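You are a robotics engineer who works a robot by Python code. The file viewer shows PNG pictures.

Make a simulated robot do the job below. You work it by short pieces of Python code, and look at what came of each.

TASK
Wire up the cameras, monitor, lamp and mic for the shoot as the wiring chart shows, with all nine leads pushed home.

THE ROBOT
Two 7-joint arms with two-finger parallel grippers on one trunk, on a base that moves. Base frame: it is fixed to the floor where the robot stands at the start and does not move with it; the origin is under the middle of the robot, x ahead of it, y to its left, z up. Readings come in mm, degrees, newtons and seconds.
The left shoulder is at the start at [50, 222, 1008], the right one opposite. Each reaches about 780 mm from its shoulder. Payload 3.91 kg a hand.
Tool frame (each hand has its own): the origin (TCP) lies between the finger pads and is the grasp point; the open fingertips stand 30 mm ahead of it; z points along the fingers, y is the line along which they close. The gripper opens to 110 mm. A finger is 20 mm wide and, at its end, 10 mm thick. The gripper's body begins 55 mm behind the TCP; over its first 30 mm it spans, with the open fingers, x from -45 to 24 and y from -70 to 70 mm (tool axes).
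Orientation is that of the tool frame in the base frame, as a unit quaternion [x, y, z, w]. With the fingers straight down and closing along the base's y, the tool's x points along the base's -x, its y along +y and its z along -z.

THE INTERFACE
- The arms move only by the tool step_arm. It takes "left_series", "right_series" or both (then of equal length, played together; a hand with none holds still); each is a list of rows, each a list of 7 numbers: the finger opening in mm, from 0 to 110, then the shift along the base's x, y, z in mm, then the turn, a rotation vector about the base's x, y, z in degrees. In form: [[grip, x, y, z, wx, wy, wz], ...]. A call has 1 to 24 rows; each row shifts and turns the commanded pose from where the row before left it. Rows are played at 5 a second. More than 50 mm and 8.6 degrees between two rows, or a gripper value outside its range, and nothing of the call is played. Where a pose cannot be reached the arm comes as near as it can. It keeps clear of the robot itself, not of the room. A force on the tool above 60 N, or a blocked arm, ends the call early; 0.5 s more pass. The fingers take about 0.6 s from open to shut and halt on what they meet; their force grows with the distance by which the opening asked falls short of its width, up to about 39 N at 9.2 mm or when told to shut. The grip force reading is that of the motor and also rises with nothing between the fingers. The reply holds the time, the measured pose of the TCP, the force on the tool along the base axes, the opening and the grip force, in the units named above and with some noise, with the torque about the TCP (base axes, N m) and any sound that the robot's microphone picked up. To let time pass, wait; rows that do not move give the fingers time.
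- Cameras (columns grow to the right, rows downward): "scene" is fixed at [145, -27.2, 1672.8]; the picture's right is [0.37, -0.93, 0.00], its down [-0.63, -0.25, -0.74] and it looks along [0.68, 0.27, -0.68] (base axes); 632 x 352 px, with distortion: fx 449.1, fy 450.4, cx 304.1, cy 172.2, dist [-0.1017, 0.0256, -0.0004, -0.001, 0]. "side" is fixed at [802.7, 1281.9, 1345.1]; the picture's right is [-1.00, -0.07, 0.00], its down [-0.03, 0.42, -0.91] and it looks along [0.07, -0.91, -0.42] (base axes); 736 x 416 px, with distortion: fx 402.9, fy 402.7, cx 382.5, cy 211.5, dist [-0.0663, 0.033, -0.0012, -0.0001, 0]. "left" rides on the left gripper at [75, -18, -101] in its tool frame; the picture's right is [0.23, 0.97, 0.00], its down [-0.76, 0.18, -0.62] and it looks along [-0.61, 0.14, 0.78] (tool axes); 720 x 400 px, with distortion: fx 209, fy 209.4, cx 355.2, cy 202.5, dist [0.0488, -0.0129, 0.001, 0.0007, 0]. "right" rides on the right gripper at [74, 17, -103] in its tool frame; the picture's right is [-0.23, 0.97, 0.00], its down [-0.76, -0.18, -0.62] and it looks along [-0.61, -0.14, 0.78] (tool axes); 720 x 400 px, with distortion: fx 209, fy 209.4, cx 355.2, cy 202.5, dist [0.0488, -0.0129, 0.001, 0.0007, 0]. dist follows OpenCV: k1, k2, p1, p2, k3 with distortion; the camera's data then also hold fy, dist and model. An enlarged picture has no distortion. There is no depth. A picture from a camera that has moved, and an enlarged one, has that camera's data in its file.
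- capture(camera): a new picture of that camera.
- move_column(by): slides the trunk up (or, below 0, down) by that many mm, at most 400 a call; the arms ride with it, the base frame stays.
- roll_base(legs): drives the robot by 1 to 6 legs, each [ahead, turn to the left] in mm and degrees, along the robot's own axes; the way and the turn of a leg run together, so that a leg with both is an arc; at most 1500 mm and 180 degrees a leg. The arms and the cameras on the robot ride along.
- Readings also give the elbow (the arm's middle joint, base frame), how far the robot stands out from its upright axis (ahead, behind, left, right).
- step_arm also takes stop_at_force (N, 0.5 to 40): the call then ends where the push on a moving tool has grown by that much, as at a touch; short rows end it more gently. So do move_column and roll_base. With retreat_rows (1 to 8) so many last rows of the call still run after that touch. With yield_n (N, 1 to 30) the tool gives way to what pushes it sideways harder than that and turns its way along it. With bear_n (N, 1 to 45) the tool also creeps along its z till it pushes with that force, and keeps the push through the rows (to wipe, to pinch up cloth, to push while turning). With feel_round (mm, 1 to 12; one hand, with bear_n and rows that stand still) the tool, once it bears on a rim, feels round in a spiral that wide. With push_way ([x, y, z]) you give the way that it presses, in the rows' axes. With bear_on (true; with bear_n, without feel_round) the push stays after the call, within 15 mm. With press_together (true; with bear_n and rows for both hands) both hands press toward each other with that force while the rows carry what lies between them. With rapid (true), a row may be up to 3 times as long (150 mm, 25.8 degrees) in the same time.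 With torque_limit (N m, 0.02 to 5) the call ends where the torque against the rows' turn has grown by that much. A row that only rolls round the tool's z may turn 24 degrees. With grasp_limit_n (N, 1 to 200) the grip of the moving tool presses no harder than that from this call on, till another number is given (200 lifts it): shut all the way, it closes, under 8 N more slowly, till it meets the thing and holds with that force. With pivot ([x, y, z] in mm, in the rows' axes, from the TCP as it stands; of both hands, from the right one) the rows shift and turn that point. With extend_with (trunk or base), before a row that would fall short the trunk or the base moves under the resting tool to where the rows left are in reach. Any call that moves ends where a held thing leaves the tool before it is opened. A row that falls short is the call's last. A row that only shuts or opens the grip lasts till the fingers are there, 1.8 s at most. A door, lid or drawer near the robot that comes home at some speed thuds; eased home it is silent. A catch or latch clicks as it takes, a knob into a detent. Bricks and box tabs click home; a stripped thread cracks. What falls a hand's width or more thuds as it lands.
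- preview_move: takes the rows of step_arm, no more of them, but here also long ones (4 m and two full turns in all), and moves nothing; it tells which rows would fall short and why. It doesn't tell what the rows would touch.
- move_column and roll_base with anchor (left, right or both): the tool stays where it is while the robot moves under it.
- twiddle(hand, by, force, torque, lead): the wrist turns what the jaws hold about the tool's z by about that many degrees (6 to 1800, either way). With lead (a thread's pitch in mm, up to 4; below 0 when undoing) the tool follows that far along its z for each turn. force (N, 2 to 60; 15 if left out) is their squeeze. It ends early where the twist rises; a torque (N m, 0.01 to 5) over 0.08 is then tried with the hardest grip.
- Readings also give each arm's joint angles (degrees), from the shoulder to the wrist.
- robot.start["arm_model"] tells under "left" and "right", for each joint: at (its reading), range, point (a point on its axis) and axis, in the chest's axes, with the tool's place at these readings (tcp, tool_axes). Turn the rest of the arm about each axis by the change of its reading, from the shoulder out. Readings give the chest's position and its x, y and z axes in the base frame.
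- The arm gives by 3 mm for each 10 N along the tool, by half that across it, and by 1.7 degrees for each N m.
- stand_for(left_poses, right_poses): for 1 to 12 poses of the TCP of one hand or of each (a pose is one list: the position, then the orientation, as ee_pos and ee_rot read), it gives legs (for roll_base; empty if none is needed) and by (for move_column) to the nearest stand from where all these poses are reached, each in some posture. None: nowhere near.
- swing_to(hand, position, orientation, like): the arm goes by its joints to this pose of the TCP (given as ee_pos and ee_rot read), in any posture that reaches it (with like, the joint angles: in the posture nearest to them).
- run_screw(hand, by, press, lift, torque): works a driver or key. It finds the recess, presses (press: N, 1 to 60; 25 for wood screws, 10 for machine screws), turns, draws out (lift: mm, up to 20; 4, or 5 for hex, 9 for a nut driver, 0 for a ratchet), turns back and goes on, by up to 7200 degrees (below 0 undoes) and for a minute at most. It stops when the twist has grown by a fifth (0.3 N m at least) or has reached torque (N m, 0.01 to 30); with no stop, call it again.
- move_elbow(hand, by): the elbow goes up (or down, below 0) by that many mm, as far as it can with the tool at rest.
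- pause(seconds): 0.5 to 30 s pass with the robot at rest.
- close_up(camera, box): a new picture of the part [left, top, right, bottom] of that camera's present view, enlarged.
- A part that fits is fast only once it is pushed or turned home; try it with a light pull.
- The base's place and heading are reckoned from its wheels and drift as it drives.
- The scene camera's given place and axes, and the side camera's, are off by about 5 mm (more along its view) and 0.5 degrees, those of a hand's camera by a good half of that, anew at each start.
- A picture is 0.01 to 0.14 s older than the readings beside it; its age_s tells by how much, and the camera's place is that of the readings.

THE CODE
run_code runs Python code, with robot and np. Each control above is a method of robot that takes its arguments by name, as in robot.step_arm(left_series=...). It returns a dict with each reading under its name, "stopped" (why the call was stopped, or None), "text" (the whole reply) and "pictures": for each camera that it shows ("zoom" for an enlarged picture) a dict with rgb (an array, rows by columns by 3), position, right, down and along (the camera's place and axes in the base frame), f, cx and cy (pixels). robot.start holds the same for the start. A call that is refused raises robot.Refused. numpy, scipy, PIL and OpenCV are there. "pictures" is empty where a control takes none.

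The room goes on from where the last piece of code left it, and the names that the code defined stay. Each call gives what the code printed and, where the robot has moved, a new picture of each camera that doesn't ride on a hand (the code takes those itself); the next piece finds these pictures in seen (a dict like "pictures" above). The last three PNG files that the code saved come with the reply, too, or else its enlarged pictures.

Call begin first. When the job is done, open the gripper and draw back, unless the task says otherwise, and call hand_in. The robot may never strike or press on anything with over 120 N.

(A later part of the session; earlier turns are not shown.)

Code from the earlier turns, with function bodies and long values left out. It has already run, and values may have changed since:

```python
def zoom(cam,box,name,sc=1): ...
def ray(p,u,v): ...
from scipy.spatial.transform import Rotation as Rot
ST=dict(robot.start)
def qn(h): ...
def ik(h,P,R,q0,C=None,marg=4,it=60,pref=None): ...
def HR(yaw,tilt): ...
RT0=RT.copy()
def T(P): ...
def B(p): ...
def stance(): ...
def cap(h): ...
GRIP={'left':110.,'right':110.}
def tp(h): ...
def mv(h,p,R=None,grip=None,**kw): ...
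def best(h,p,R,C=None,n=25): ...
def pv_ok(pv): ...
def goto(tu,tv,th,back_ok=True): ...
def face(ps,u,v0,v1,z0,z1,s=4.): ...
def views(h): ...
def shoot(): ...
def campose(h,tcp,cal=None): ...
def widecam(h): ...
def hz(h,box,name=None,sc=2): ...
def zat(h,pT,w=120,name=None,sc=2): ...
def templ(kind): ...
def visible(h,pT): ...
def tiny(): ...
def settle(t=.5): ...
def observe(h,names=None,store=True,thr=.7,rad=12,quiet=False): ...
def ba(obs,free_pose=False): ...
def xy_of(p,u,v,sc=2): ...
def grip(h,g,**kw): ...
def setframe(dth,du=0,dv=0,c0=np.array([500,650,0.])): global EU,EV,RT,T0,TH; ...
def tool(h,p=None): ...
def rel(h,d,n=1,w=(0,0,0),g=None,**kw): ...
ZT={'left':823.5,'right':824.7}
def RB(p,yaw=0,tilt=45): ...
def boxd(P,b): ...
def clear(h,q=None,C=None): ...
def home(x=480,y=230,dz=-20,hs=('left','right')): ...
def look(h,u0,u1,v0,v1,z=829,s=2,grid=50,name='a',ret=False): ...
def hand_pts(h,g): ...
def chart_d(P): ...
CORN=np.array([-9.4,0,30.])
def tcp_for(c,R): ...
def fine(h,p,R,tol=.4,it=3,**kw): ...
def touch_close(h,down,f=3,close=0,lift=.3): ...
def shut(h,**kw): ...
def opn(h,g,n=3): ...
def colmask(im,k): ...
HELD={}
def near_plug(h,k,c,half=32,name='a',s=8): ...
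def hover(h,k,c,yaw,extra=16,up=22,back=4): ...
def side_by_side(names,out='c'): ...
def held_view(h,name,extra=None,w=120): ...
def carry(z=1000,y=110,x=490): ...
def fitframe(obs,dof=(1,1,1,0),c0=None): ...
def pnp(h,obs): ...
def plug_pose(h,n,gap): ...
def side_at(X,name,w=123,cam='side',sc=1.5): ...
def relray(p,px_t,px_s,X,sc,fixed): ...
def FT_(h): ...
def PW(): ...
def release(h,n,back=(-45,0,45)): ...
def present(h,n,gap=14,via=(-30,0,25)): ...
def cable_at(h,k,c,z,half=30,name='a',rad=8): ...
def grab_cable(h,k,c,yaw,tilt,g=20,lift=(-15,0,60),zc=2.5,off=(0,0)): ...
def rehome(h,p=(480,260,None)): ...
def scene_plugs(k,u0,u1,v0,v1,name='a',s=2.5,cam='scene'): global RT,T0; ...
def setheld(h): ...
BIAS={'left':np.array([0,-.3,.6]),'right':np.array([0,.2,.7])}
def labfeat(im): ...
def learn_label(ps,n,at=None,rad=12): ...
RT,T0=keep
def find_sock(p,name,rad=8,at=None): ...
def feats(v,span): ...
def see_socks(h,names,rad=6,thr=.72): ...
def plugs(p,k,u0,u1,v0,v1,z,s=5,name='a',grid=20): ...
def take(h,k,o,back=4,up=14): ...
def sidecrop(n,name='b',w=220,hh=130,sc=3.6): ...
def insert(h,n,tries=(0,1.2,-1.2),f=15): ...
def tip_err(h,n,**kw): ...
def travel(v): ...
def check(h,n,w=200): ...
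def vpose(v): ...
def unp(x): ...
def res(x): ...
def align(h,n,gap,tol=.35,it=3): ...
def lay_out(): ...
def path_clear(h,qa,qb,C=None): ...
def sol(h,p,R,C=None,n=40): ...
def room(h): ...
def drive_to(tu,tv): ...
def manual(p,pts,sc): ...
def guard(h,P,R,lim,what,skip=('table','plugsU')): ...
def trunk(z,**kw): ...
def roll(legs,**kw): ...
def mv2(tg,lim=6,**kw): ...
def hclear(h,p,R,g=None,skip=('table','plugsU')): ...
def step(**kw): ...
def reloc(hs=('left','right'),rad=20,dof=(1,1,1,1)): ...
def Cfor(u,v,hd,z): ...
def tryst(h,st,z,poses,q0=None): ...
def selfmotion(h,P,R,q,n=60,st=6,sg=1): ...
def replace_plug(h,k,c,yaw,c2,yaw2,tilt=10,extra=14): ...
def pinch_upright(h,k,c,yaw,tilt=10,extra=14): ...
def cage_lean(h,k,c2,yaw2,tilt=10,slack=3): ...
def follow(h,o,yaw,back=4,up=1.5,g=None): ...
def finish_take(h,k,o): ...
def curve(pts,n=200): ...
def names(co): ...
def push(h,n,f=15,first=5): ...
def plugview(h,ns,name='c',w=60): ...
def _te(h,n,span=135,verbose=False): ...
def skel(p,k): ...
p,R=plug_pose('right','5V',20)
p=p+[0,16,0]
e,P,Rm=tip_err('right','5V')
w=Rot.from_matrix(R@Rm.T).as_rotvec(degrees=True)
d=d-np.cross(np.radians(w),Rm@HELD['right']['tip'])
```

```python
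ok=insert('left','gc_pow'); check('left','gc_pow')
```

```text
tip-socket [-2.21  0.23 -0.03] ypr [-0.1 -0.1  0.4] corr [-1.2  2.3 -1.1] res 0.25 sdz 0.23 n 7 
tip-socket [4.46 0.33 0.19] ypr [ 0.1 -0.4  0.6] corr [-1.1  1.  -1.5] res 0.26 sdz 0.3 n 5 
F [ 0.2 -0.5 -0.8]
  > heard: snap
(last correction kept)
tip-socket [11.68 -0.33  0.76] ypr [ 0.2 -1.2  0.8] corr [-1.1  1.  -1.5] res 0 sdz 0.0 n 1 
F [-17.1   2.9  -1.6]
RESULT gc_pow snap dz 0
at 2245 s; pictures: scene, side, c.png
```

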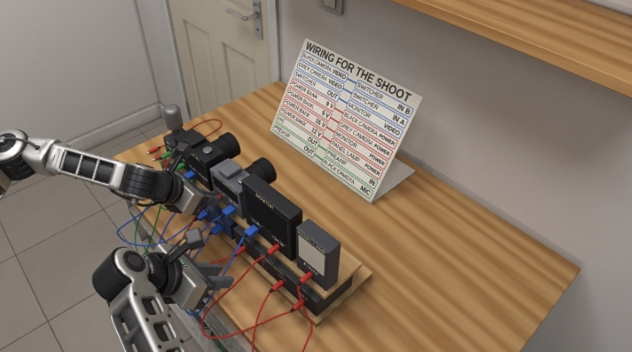

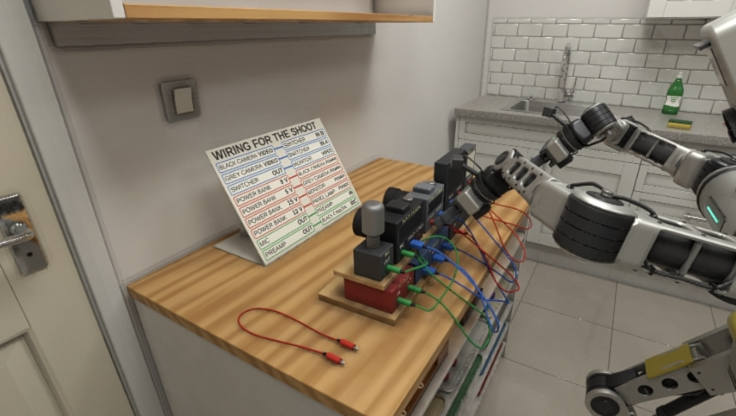

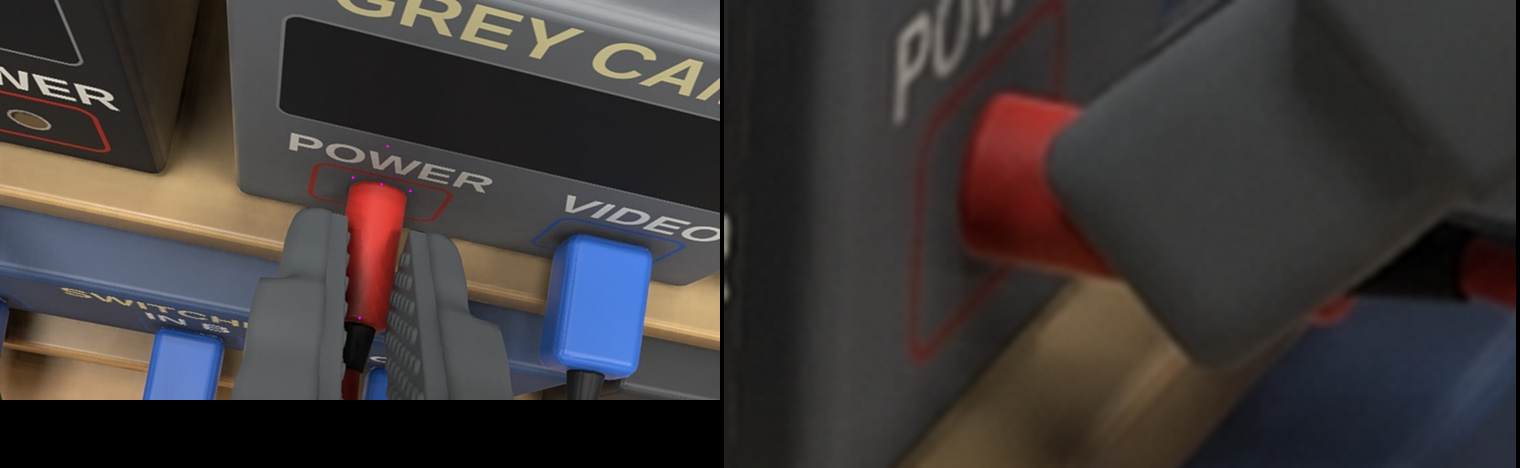

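```python
release('left','gc_pow'); mv('left',[345,720,1030],HR(0,45),sp=14,stop_at_force=4)
home(x=450); trunk(1220)
goto(-125,1000,90); goto(30,1120,35); settle()
h='right'
mv(h,[640,1060,1100],HR(15,25),grip=20,sp=25); mv(h,[720,1070,980],HR(0,20),sp=18); settle(); print(clear(h),room(h),qn(h),hclear(h,*tp(h)))
look(h,480,860,920,1200,s=2,grid=50,name='a'); tiny()
```

```text
F before opening [-2.7  2.4 -2.7]
stance [-123.8 1008.    90.3]
stance [  31.4 1120.7   34.2]
{'upper': ('mic', 83), 'fore': ('mic', 71)} {'counter': 121, 'wall': 234, 'kitchen': 1672, 'shelf': 153} [  77.    59.9  -82.3   80.6 -112.5   74.2   57.6] ('mic', 108)
at 2278 s; pictures: scene, side, a.png, t.png
```

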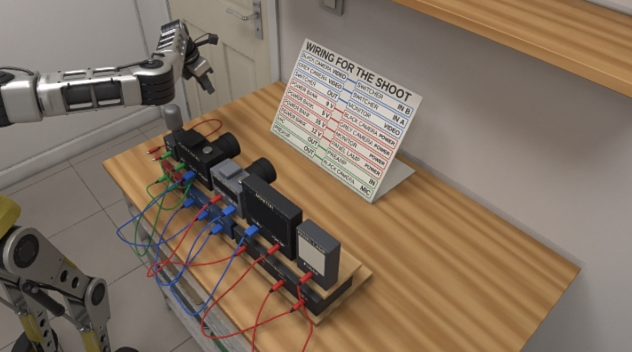

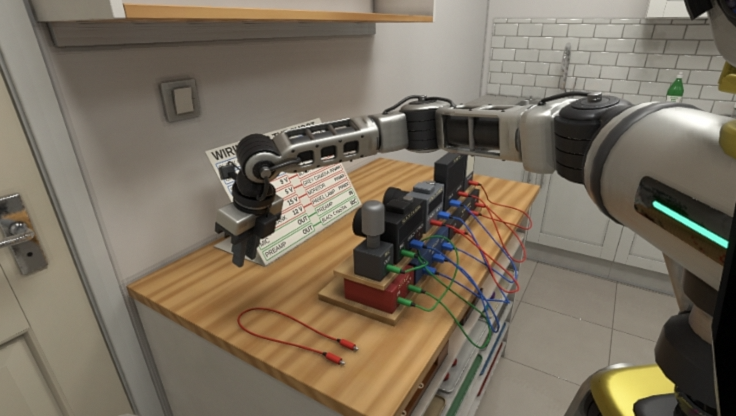

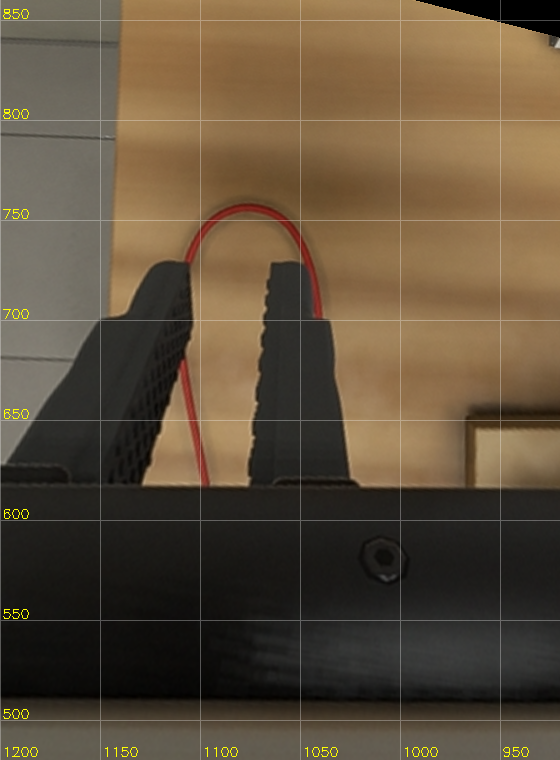

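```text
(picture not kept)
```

```python
for c_,yw,tl in (([748,1057],50,15),([757,1076],85,10),([748,1095],-45,20)):
    R=HR(yw,tl); pt=tcp_for([*c_,824],R); q1,e,er,pts=ik(h,B(pt),RT@R,qn(h)); print(q1.round(),round(e,1),clear(h,q1),hclear(h,pt,R))
C_=Cfor(55,1170,45,1220)
for c_,yw,tl in (([748,1057],50,15),([757,1076],85,10)):
    R=HR(yw,tl); pt=tcp_for([*c_,824],R); q1,e,er,pts=ik(h,B(pt),RT@R,qn(h),C_); print(q1.round(),round(e,1),clear(h,q1,C_),hclear(h,pt,R))
```

```text
[ 65.  50. -82.  48. -89.  57. -20.] 0.0 {'upper': ('mic', 29), 'fore': ('mic', -6)} ('board', 93)
[ 70.  28. -80.   8. -83.  70. -75.] 1.1 {'upper': ('mic', 41), 'fore': ('mic', 37)} ('board', 106)
[  68.   33.  -84.   40. -118.   72.   93.] 0.0 {'upper': ('mic', 23), 'fore': ('mic', 29)} ('board', 119)
[ 58.  79. -88.  70. -80.  46. -18.] 0.0 {'upper': ('mic', 69), 'fore': ('mic', 21)} ('board', 93)
[ 60.  69. -85.  56. -76.  60. -59.] 0.0 {'upper': ('mic', 50), 'fore': ('mic', 29)} ('board', 106)
at 2278 s; pictures: none, as the robot has not moved
```

```python
sc_=robot.start['pictures']['scene']
for px in ((160,116),(0,192),(80,155)):
    o_,d_=ray(sc_,*px); X=o_-d_*o_[2]/d_[2]; print((X@RT0).round())
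C_=Cfor(55,1240,45,1220)
for c_,yw,tl in (([748,1057],50,15),([757,1076],85,10)):
    R=HR(yw,tl); pt=tcp_for([*c_,824],R); q1,e,er,pts=ik(h,B(pt),RT@R,qn(h),C_); print(q1.round(),round(e,1),clear(h,q1,C_),hclear(h,pt,R))
```

```text
[1110. 2365.    0.]
[ 100. 2379.    0.]
[ 563. 2360.    0.]
[ 56.  84. -91.  66. -68.  44. -32.] 0.0 {'upper': ('mic', 83), 'fore': ('mic', 30)} ('board', 93)
[ 58.  75. -86.  53. -69.  59. -70.] 0.0 {'upper': ('mic', 63), 'fore': ('mic', 44)} ('board', 106)
at 2278 s; pictures: none, as the robot has not moved
```

```python
mv(h,[630,1080,1100],HR(20,25),sp=20)
goto(52,1240,45); settle(); print(tp(h)[0])
mv(h,[720,1080,1000],HR(70,12),sp=18); settle(); print(clear(h),qn(h))
look(h,660,840,980,1180,s=3,grid=20,name='a')
q,d=cable_at(h,'r',np.array([762,1076.]),ZT[h]+2.5,half=40,name='b')
```

```text
stance [  53.2 1241.5   44.2]
[ 647.59635432 1309.00246157 1100.6       ]
{'upper': ('mic', 118), 'fore': ('mic', 105)} [ 71.8  93.1 -79.4  81.1 -80.   72.9 -39.3]
cable [ 755.2 1076.8] dir 81.9
at 2291 s; pictures: scene, side, a.png, b.png
```

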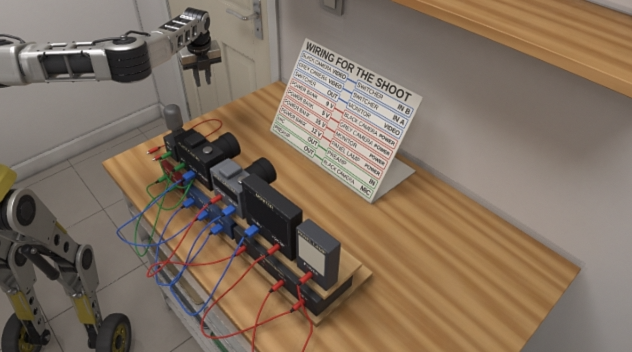

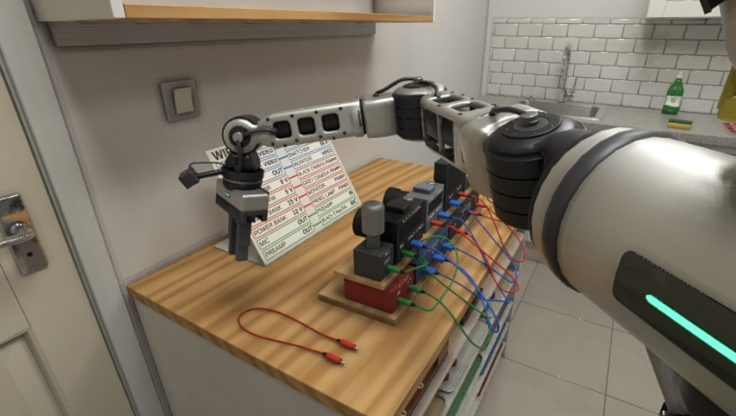

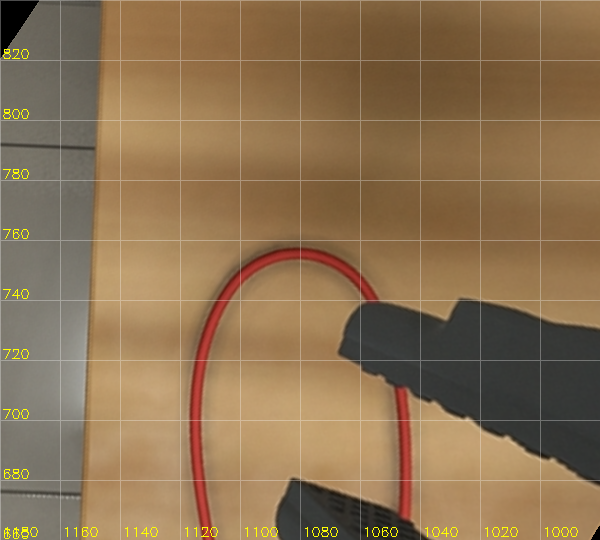

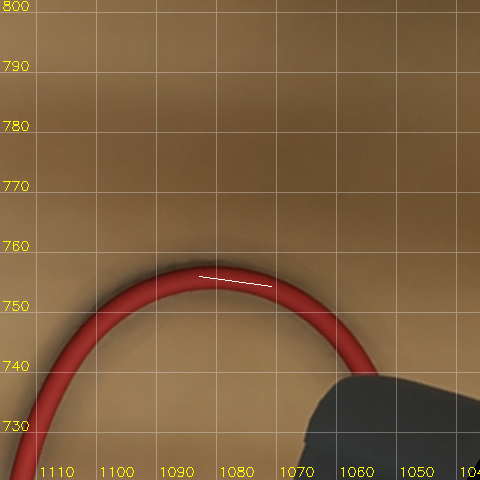

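```python
R=HR(84,10)
mv(h,tcp_for([753,1070,824+70],R),R,sp=14,stop_at_force=8); print(clear(h))
mv(h,tcp_for([753,1070,824+28],R),R,sp=12,stop_at_force=8); settle(); cl=clear(h); print(cl)
q,d=cable_at(h,'r',np.array([756,1078.]),ZT[h]+2.5,half=30,name='a')
assert min(a[1] for a in cl.values())>35
fine(h,tcp_for([q[0]-1.5,q[1]-8,ZT[h]+13],R),R,tol=.8,it=2)
touch_close(h,20); print(clear(h)); step(**{h+'_series':[[GRIP[h],0,0,0,0,0,0]]*4},bear_n=2,push_way=[0,0,-1],bear_on=True); shut(h)
rel(h,[-25,0,60],6,stop_at_force=6); settle(); print('gap',ST[h+'_finger_gap'])
mv(h,[610,1075,1080],HR(65,35),sp=10); print(clear(h),qn(h))
mv(h,[560,1085,1190],HR(50,45),sp=10); settle(2); print(clear(h),qn(h))
```

```text
{'upper': ('mic', 84), 'fore': ('mic', 70)}
{'upper': ('mic', 70), 'fore': ('mic', 50)}
cable [ 754.6 1078. ] dir 85.0
touch corner [ 752.9 1069.9  822.4] F [0.3, 0.8, -0.4]
{'upper': ('mic', 63), 'fore': ('mic', 39)}
gap 2.6 gripF 39.0 F [-0.3, -0.4, 2.5]
gap 2.6
{'upper': ('mic', 224), 'fore': ('mic', 138)} [ 77.9 124.8 -80.9 114.5 -63.9  56.9 -37.2]
{'upper': ('mic', 267), 'fore': ('mic', 223)} [ 81.4 138.2 -63.6 129.3 -62.   57.4 -13.6]
at 2319 s; pictures: scene, side, a.png
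```

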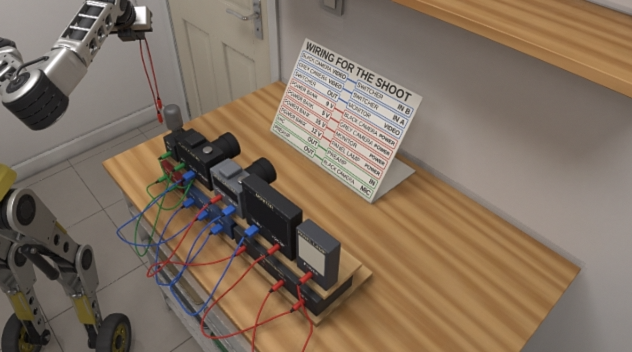

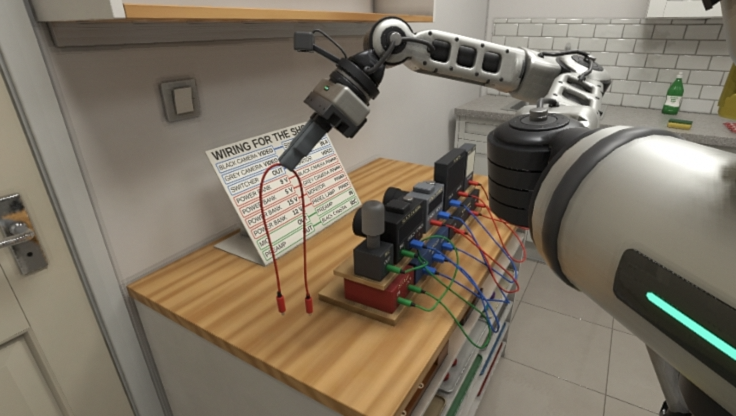

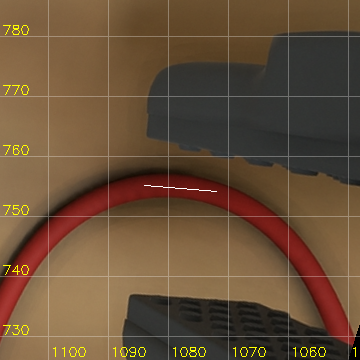

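```python
p,R=RB([520,-300,1170],0,45); mv(h,p,R,sp=14); print(qn(h))
p,R=RB([480,-230,1195],0,45); mv(h,p,R,sp=14); settle(1); print(qn(h),tp(h)[0])
assert qn(h)[0]>40
roll([[0,12],[-330,0],[0,30],[-720,0],[0,-86]]); print(stance())
u_,v_,hd_=stance(); goto(15,v_+0,0); settle(2); print(tp('right')[0],tp('left')[0],ST['right_finger_gap'])
mv('left',[380,v_+240,1220],HR(0,45),sp=25)
trunk(1110,anchor='right')
mv('left',[400,380,1100],HR(-25,45),grip=60,sp=20); settle()
p=look('left',340,740,0,440,z=838,s=2,grid=50,name='b')
```

```text
[  63.9   60.   -40.6  113.6 -123.6   85.8   40.6]
[  70.8   52.   -42.2  123.2 -123.6  100.1   52.2] [ 556.29738421 1408.26795435 1197.        ]
(np.float64(-189.4), np.float64(234.2), np.float64(-2.5))
stance [ 24.7 235.5  -0.3]
[ 500.95938328   -2.95208365 1196.1       ] [ 476.97112694  464.2292661  1202.4       ] 2.6
at 2354 s; pictures: scene, side, b.png
```

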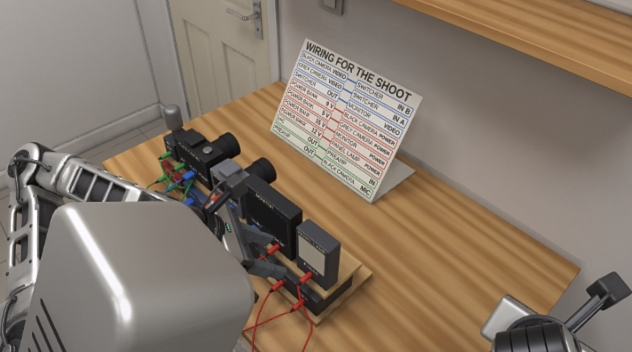

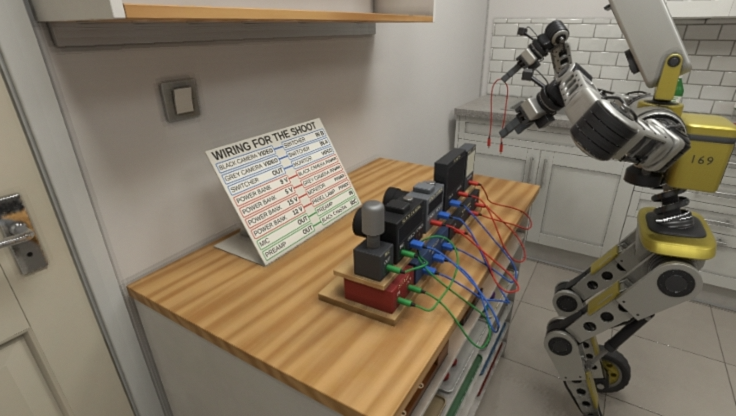

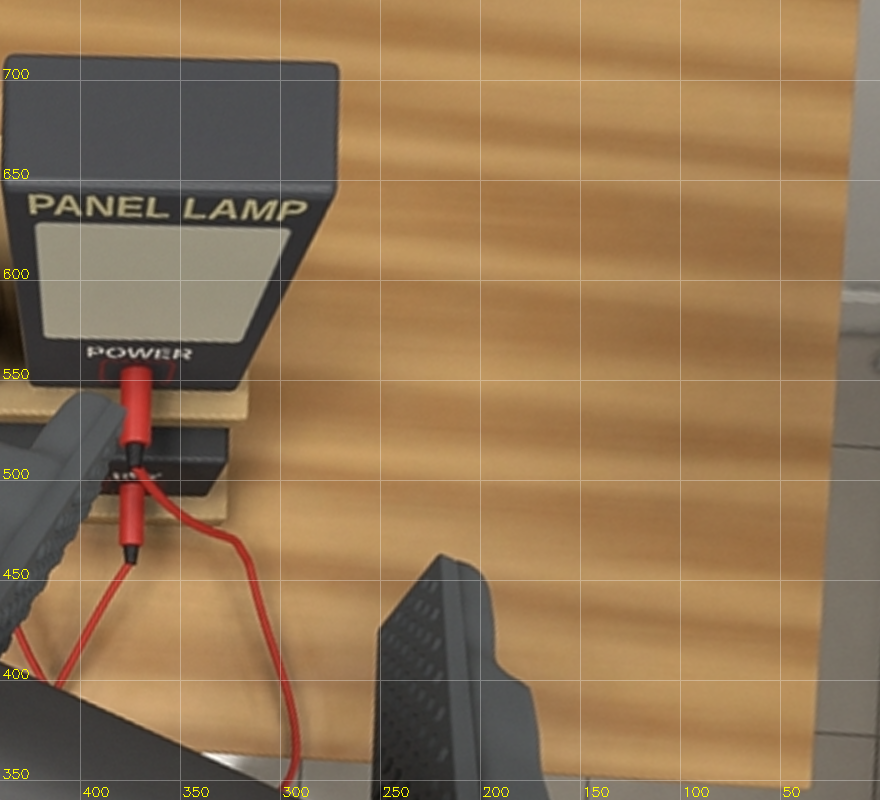

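```python
setframe(0,5,-23); print(stance())
mv('left',[400,450,1110],HR(-25,45),sp=20)
mv(h,[690,190,1165],HR(55,45),sp=12); settle(8); print(qn(h),room(h))
mv(h,[678,190,1090],HR(62,45),sp=10)
mv(h,[475,190,900],HR(88,45),sp=12); mv(h,[425,190,860],sp=10); mv(h,[385,190,856],sp=10); settle(2); print(clear(h),qn(h))
mv('left',[430,375,1090],HR(-40,45),grip=60,sp=20); settle()
p=look('left',340,740,20,380,s=2,grid=50,name='a'); pl=plugs(p,'r',480,720,60,330,829,s=4,name=None)
```

```text
(np.float64(20.2), np.float64(258.5), np.float64(-0.3))
[100.8   5.2 -49.1  27.1 -98.1  80.7 -33.7] {'counter': 271, 'wall': 281, 'kitchen': 853, 'shelf': 56}
{'upper': ('table', 193), 'fore': ('table', 106)} [ 36.6  45.9 -50.6 118.4 -97.8  63.8 -35.3]
plug [622.1 222.6] yaw 26.4 L 30.6 W 14.0
plug [576.7 223.9] yaw -53.1 L 37.7 W 18.4
plug [543.3 212.3] yaw 4.7 L 14.9 W 9.1
at 2387 s; pictures: scene, side, a.png
```

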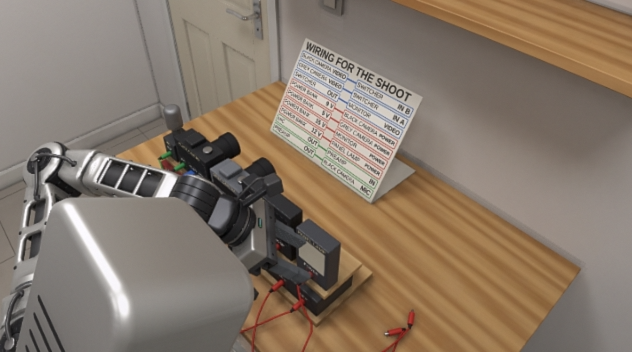

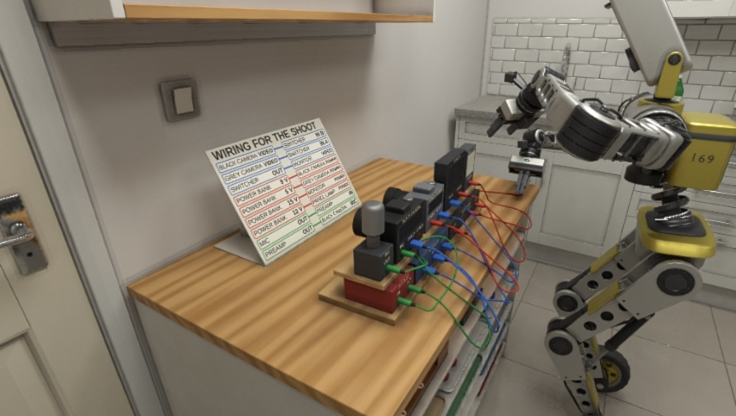

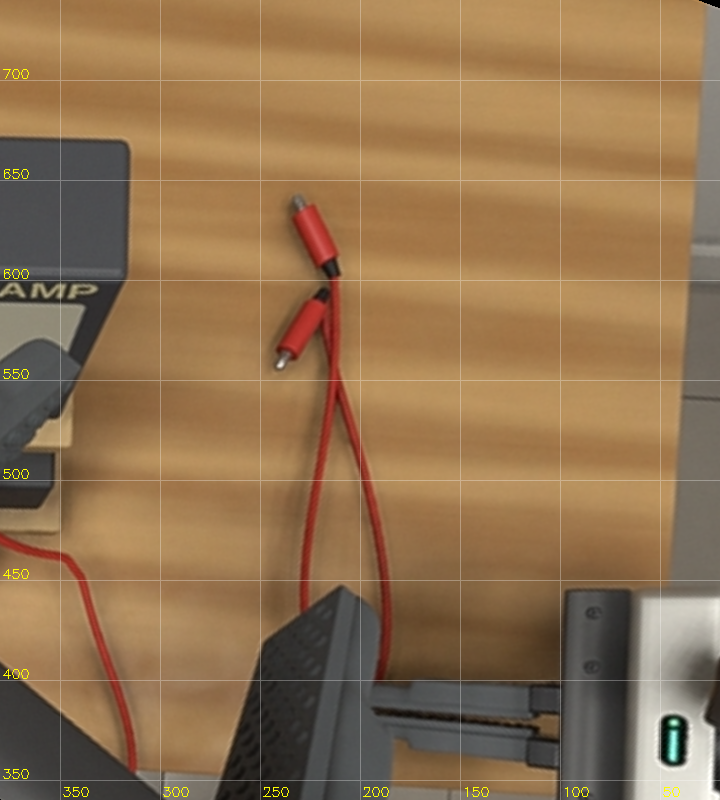

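```python
mv(h,[315,180,868],sp=8); settle(1)
p=look('left',340,740,20,380,s=2,grid=50,name='a'); pl=plugs(p,'r',440,720,60,330,829,s=4,name=None)
```

```text
plug [546.9 191. ] yaw 26.2 L 29.6 W 13.5
plug [511.3 197.5] yaw -88.8 L 36.6 W 15.3
plug [472.1 188.4] yaw -3.3 L 17.8 W 8.9
at 2390 s; pictures: scene, side, a.png
```

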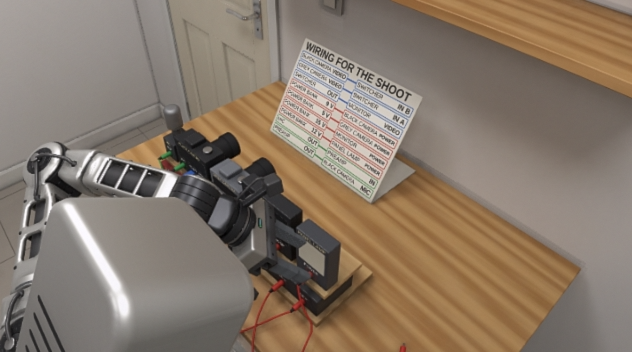

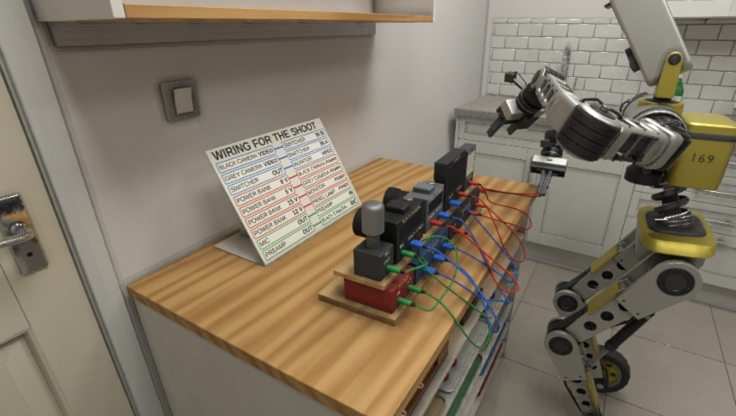

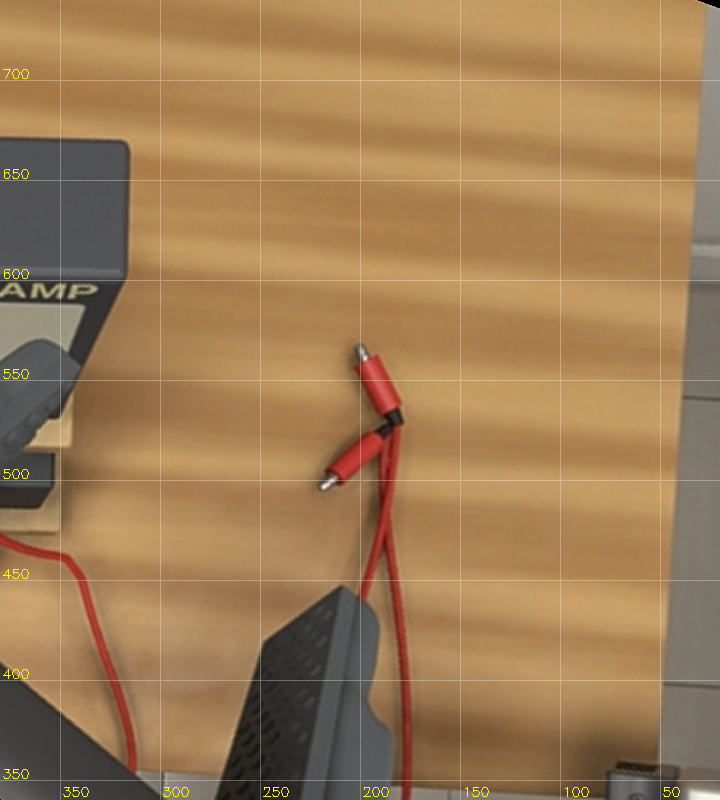

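```python
mv('left',[400,450,1110],HR(-25,45),sp=20)
mv(h,[400,175,1000],HR(85,45),sp=10); mv(h,[510,185,1150],HR(70,45),sp=10); settle(1)
mv(h,[700,185,1150],HR(55,45),sp=10); settle(8)
zoom('side',[400,40,560,200],'b',1)
for p_,yw in (([680,185,1128],58),([620,185,1108],66),([540,185,1055],76),([465,185,975],85),([410,185,890],88),([388,185,857],88)):
    mv(h,p_,HR(yw,45),sp=9)
settle(2)
mv('left',[430,375,1090],HR(-40,45),grip=60,sp=20); settle()
p=look('left',340,740,20,380,s=2,grid=50,name='a'); pl=plugs(p,'r',480,720,60,330,829,s=4,name=None)
```

```text
plug [605.4 263.4] yaw 30.4 L 30.6 W 14.1
plug [609.3 233.8] yaw 87.2 L 30.7 W 13.0
at 2434 s; pictures: scene, side, b.png, a.png
```

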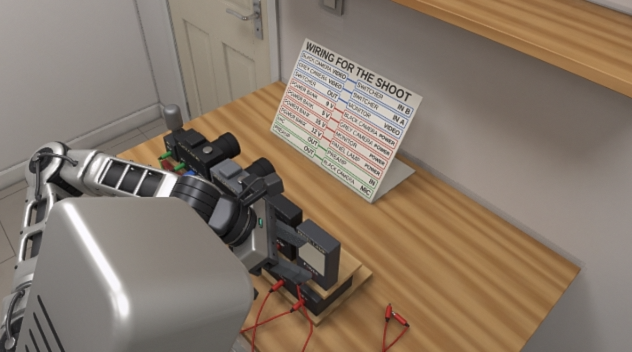

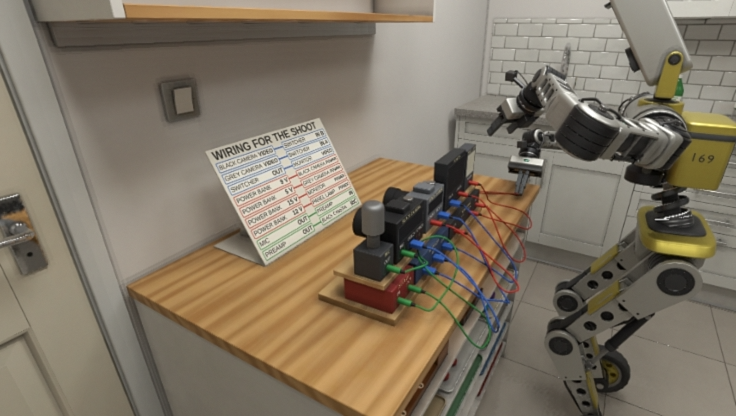

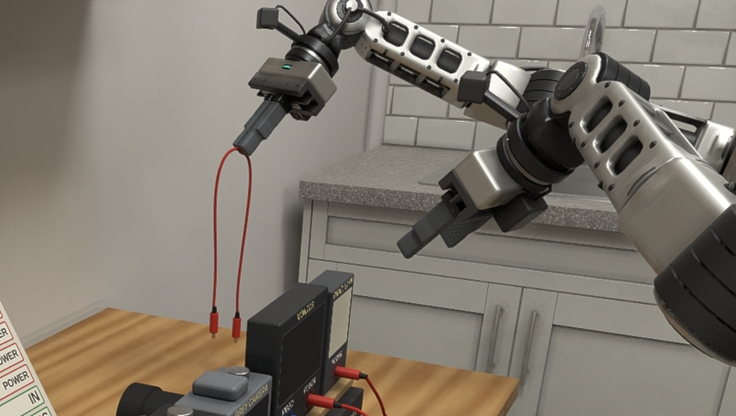

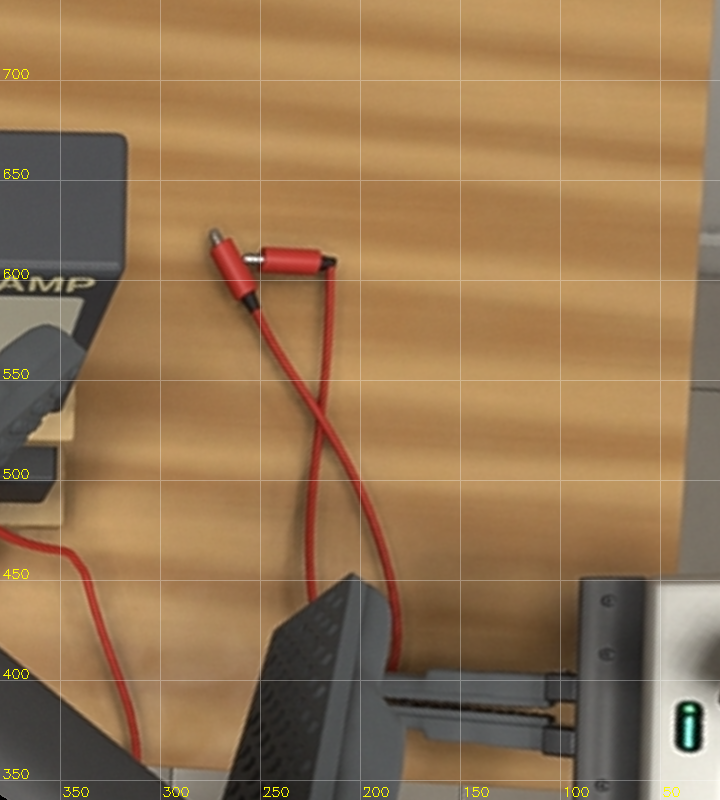

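```python
opn(h,6); settle(1); opn(h,22); settle(1); rel(h,[0,-30,50],4); mv(h,[420,40,1000],HR(60,45),sp=20)
mv('left',[490,250,1010],HR(0,45),grip=26,sp=20); settle()
p=look('left',480,700,120,360,s=4,grid=20,name='a'); pl=plugs(p,'r',520,720,100,340,829,s=4,name=None)
zoom('scene',[330,260,470,352],'b',1)
```

```text
plug [604.1 264.5] yaw 29.3 L 30.1 W 12.4
plug [607. 236.] yaw 86.7 L 29.3 W 12.8
at 2444 s; pictures: scene, side, a.png, b.png
```

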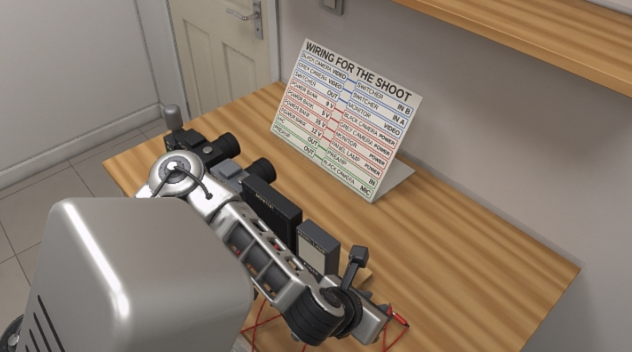

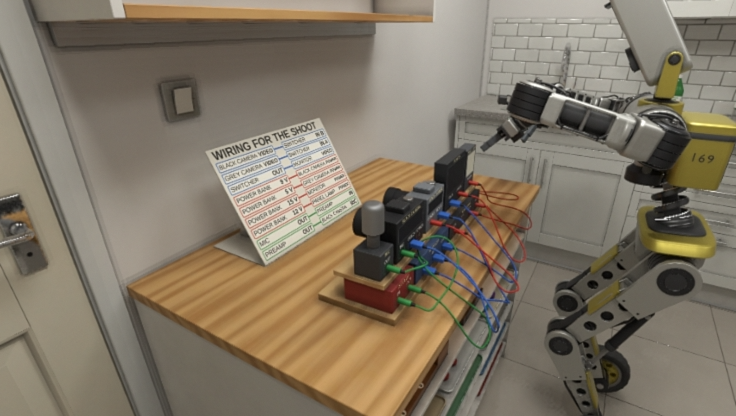

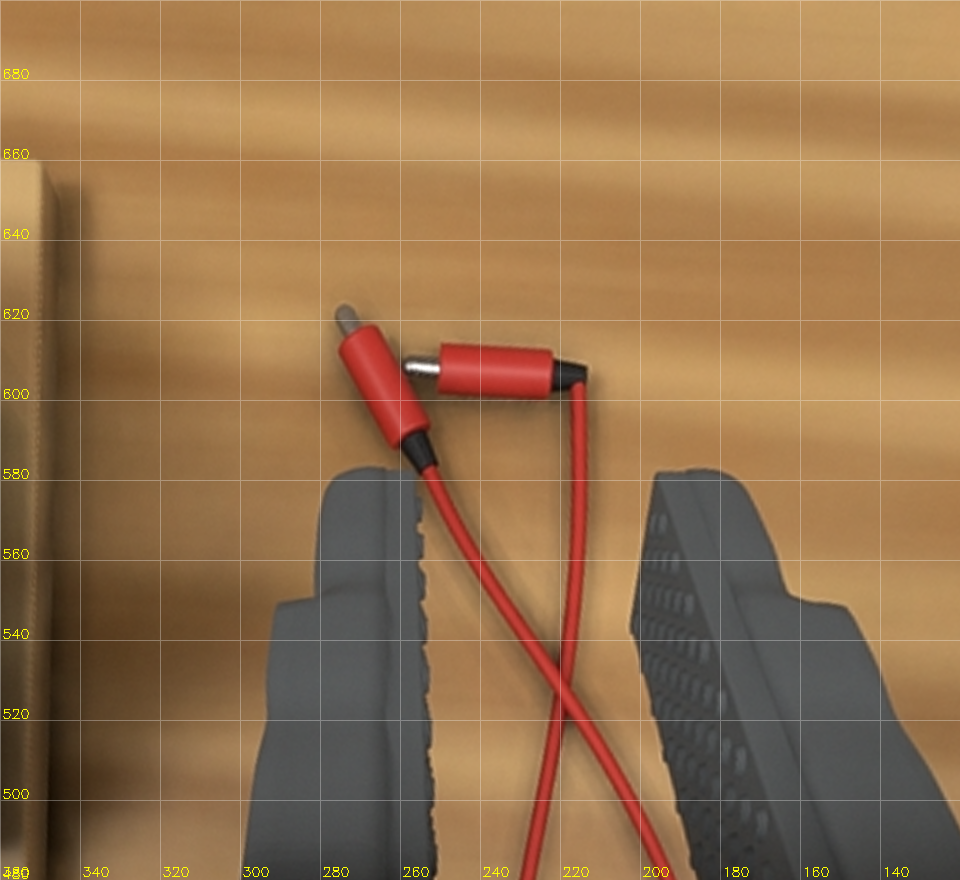

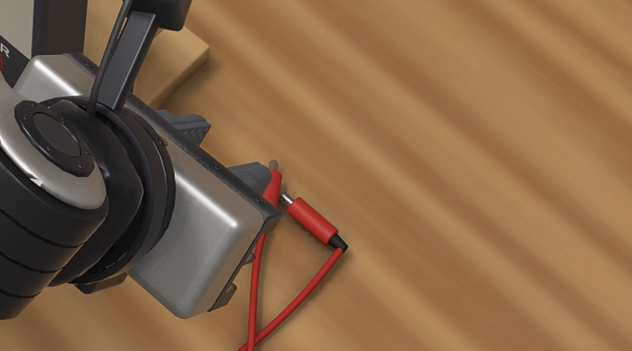

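```python
grab_cable('left','r',[563,242],25,35,g=14,lift=(-42,-12,8))
opn('left',16); rel('left',[-20,0,70],4); settle()
p=look('left',480,700,120,360,s=4,grid=20,name='b'); pl=plugs(p,'r',500,720,100,340,829,s=4,name=None)
```

```text
clear ('shelf', 58)
{'upper': ('mon', 103), 'fore': ('mon', 66)}
{'upper': ('mon', 90), 'fore': ('mon', 54)}
cable [563.  242.1] dir 31.5
touch corner [562.5 242.3 823. ] F [-0.5, -0.4, 0.1]
gap 2.6 gripF 39.3 F [-0.4, 0.5, 2.8]
gap after lift 2.6 [-0.7  0.2  0.4]
plug [559.9 252.4] yaw -75.8 L 46.8 W 15.5
at 2459 s; pictures: scene, side, a.png, b.png
```

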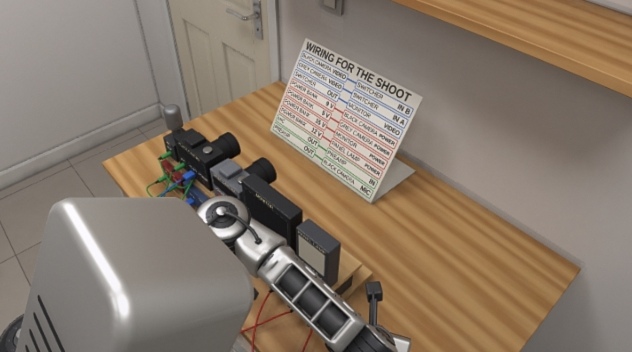

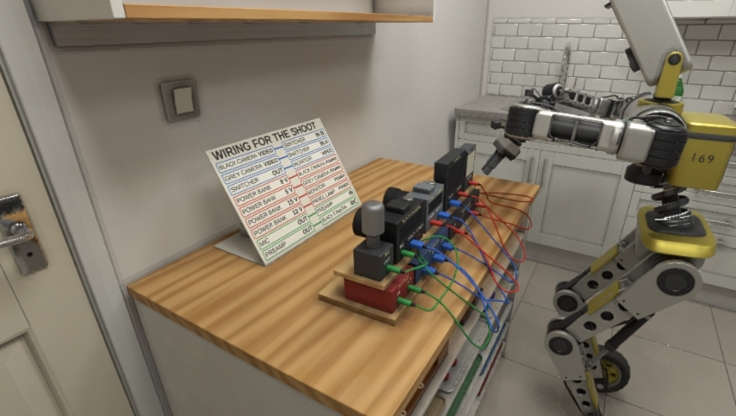

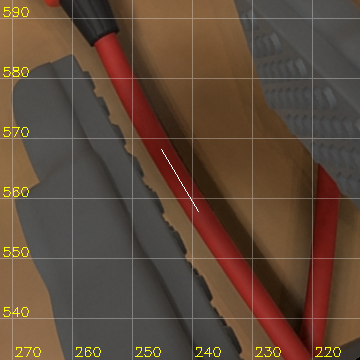

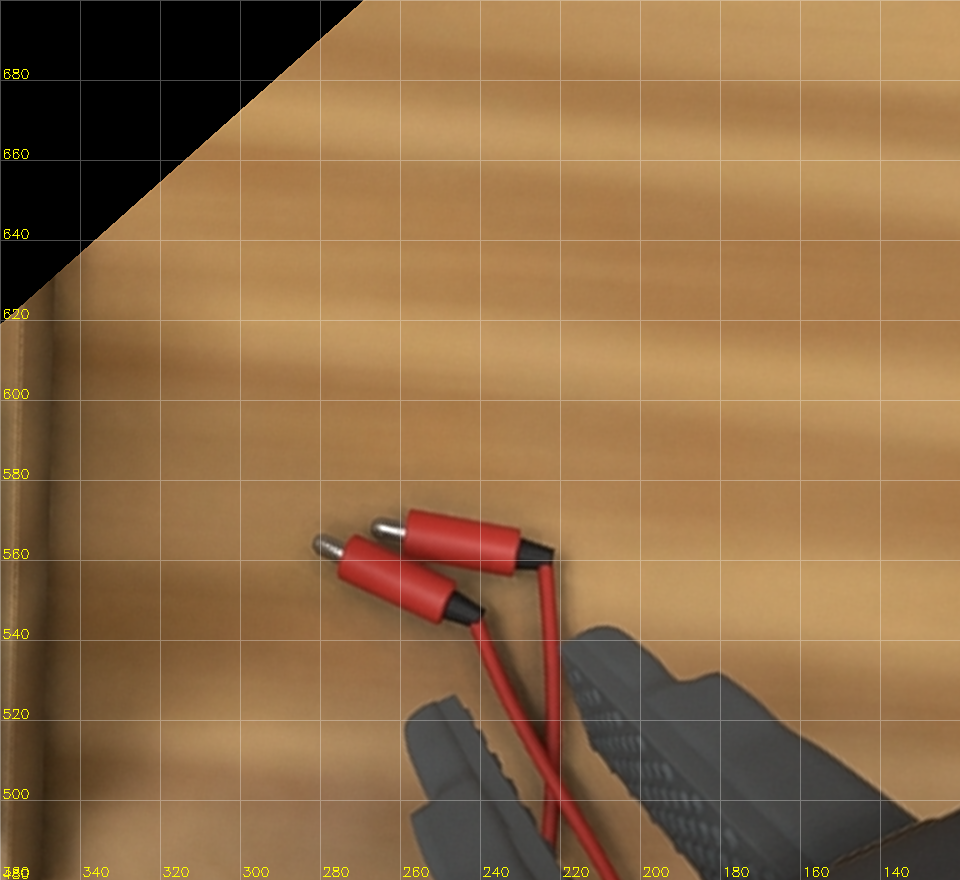

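```python
mv('left',[430,300,1020],HR(0,45),sp=20); mv('left',[400,470,1100],HR(-20,45),sp=20)
mv(h,[540,170,950],HR(80,45),grip=17,sp=18)
R=HR(81,45); mv(h,tcp_for([564,232,824+28],R),R,sp=12); settle(); print(clear(h),hclear(h,*tp(h)))
p=look(h,520,610,195,295,z=830.5,s=8,grid=10,name='a'); print(tool(h)[0]+tool(h)[1]@CORN)
```

```text
{'upper': ('table', 109), 'fore': ('table', 109)} ('board', 101)
[564.0054153  233.14552899 854.5278649 ]
at 2469 s; pictures: scene, side, a.png
```

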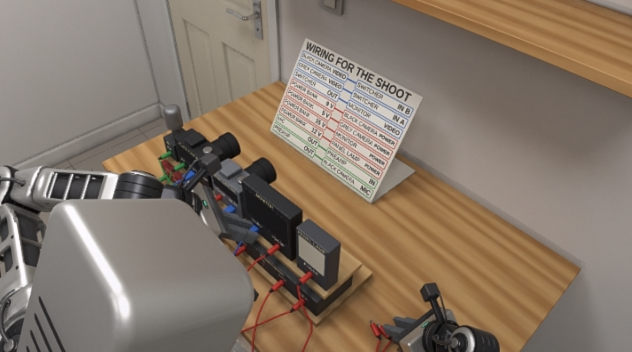

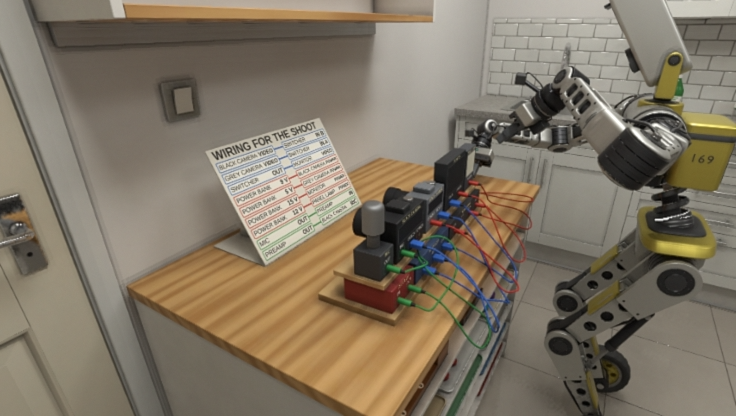

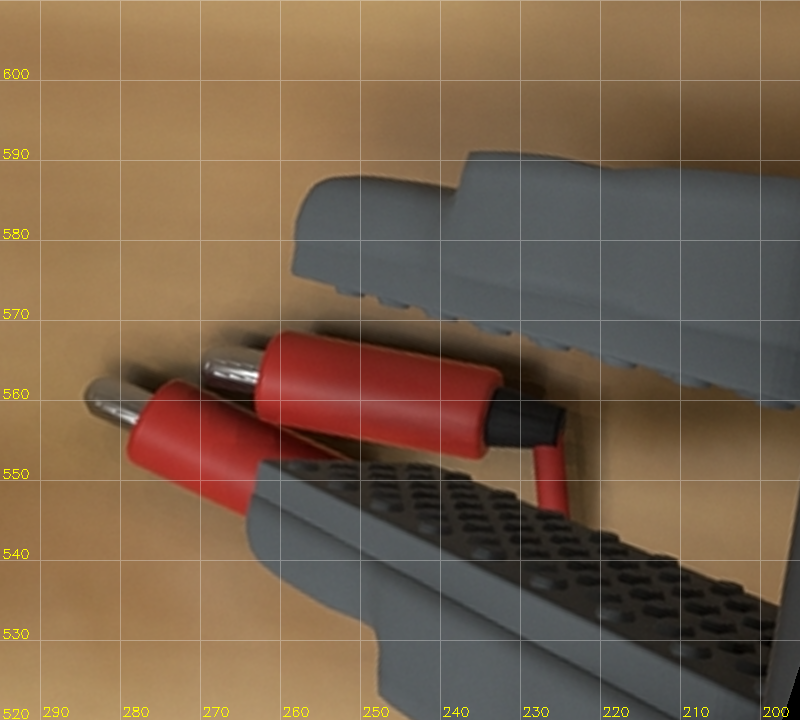

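```python
o=dict(c=np.array([560.6,248.]),d=np.array([np.cos(np.radians(80.5)),np.sin(np.radians(80.5))]),yaw=80.5,L=28.8)
R=HR(80.5,45); fine(h,tcp_for([*(o['c']-9*o['d']+[1,0]),ZT[h]+15],R),R,tol=.5,it=2)
c=touch_close(h,21,f=2)
p=look(h,520,610,195,295,z=830.5,s=8,grid=10,name='a')
```

```text
touch corner [560.7 238.1 827.8] F [0.2, -0.2, 0.1]
at 2474 s; pictures: scene, side, a.png
```

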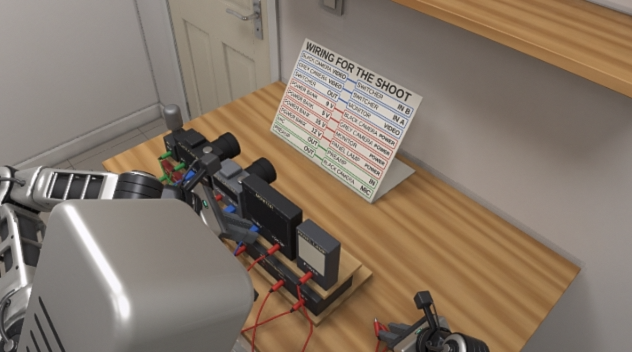

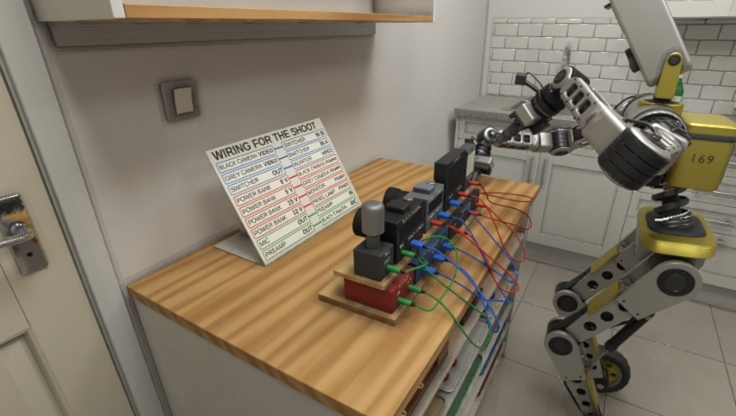

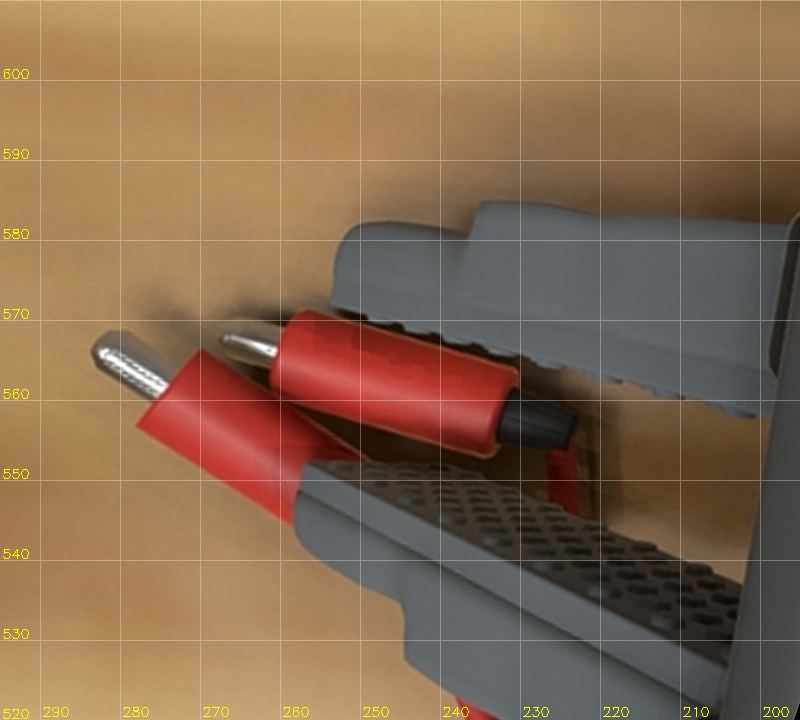

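```python
rel(h,[0,0,1],1); rel(h,[14,-2,0],4,stop_at_force=4); settle()
c=touch_close(h,8,f=2)
p=look(h,525,615,195,295,z=830.5,s=8,grid=10,name='a')
```

```text
touch corner [574.6 238.1 829.2] F [0.1, 0.6, 0.8]
at 2478 s; pictures: scene, side, a.png
```

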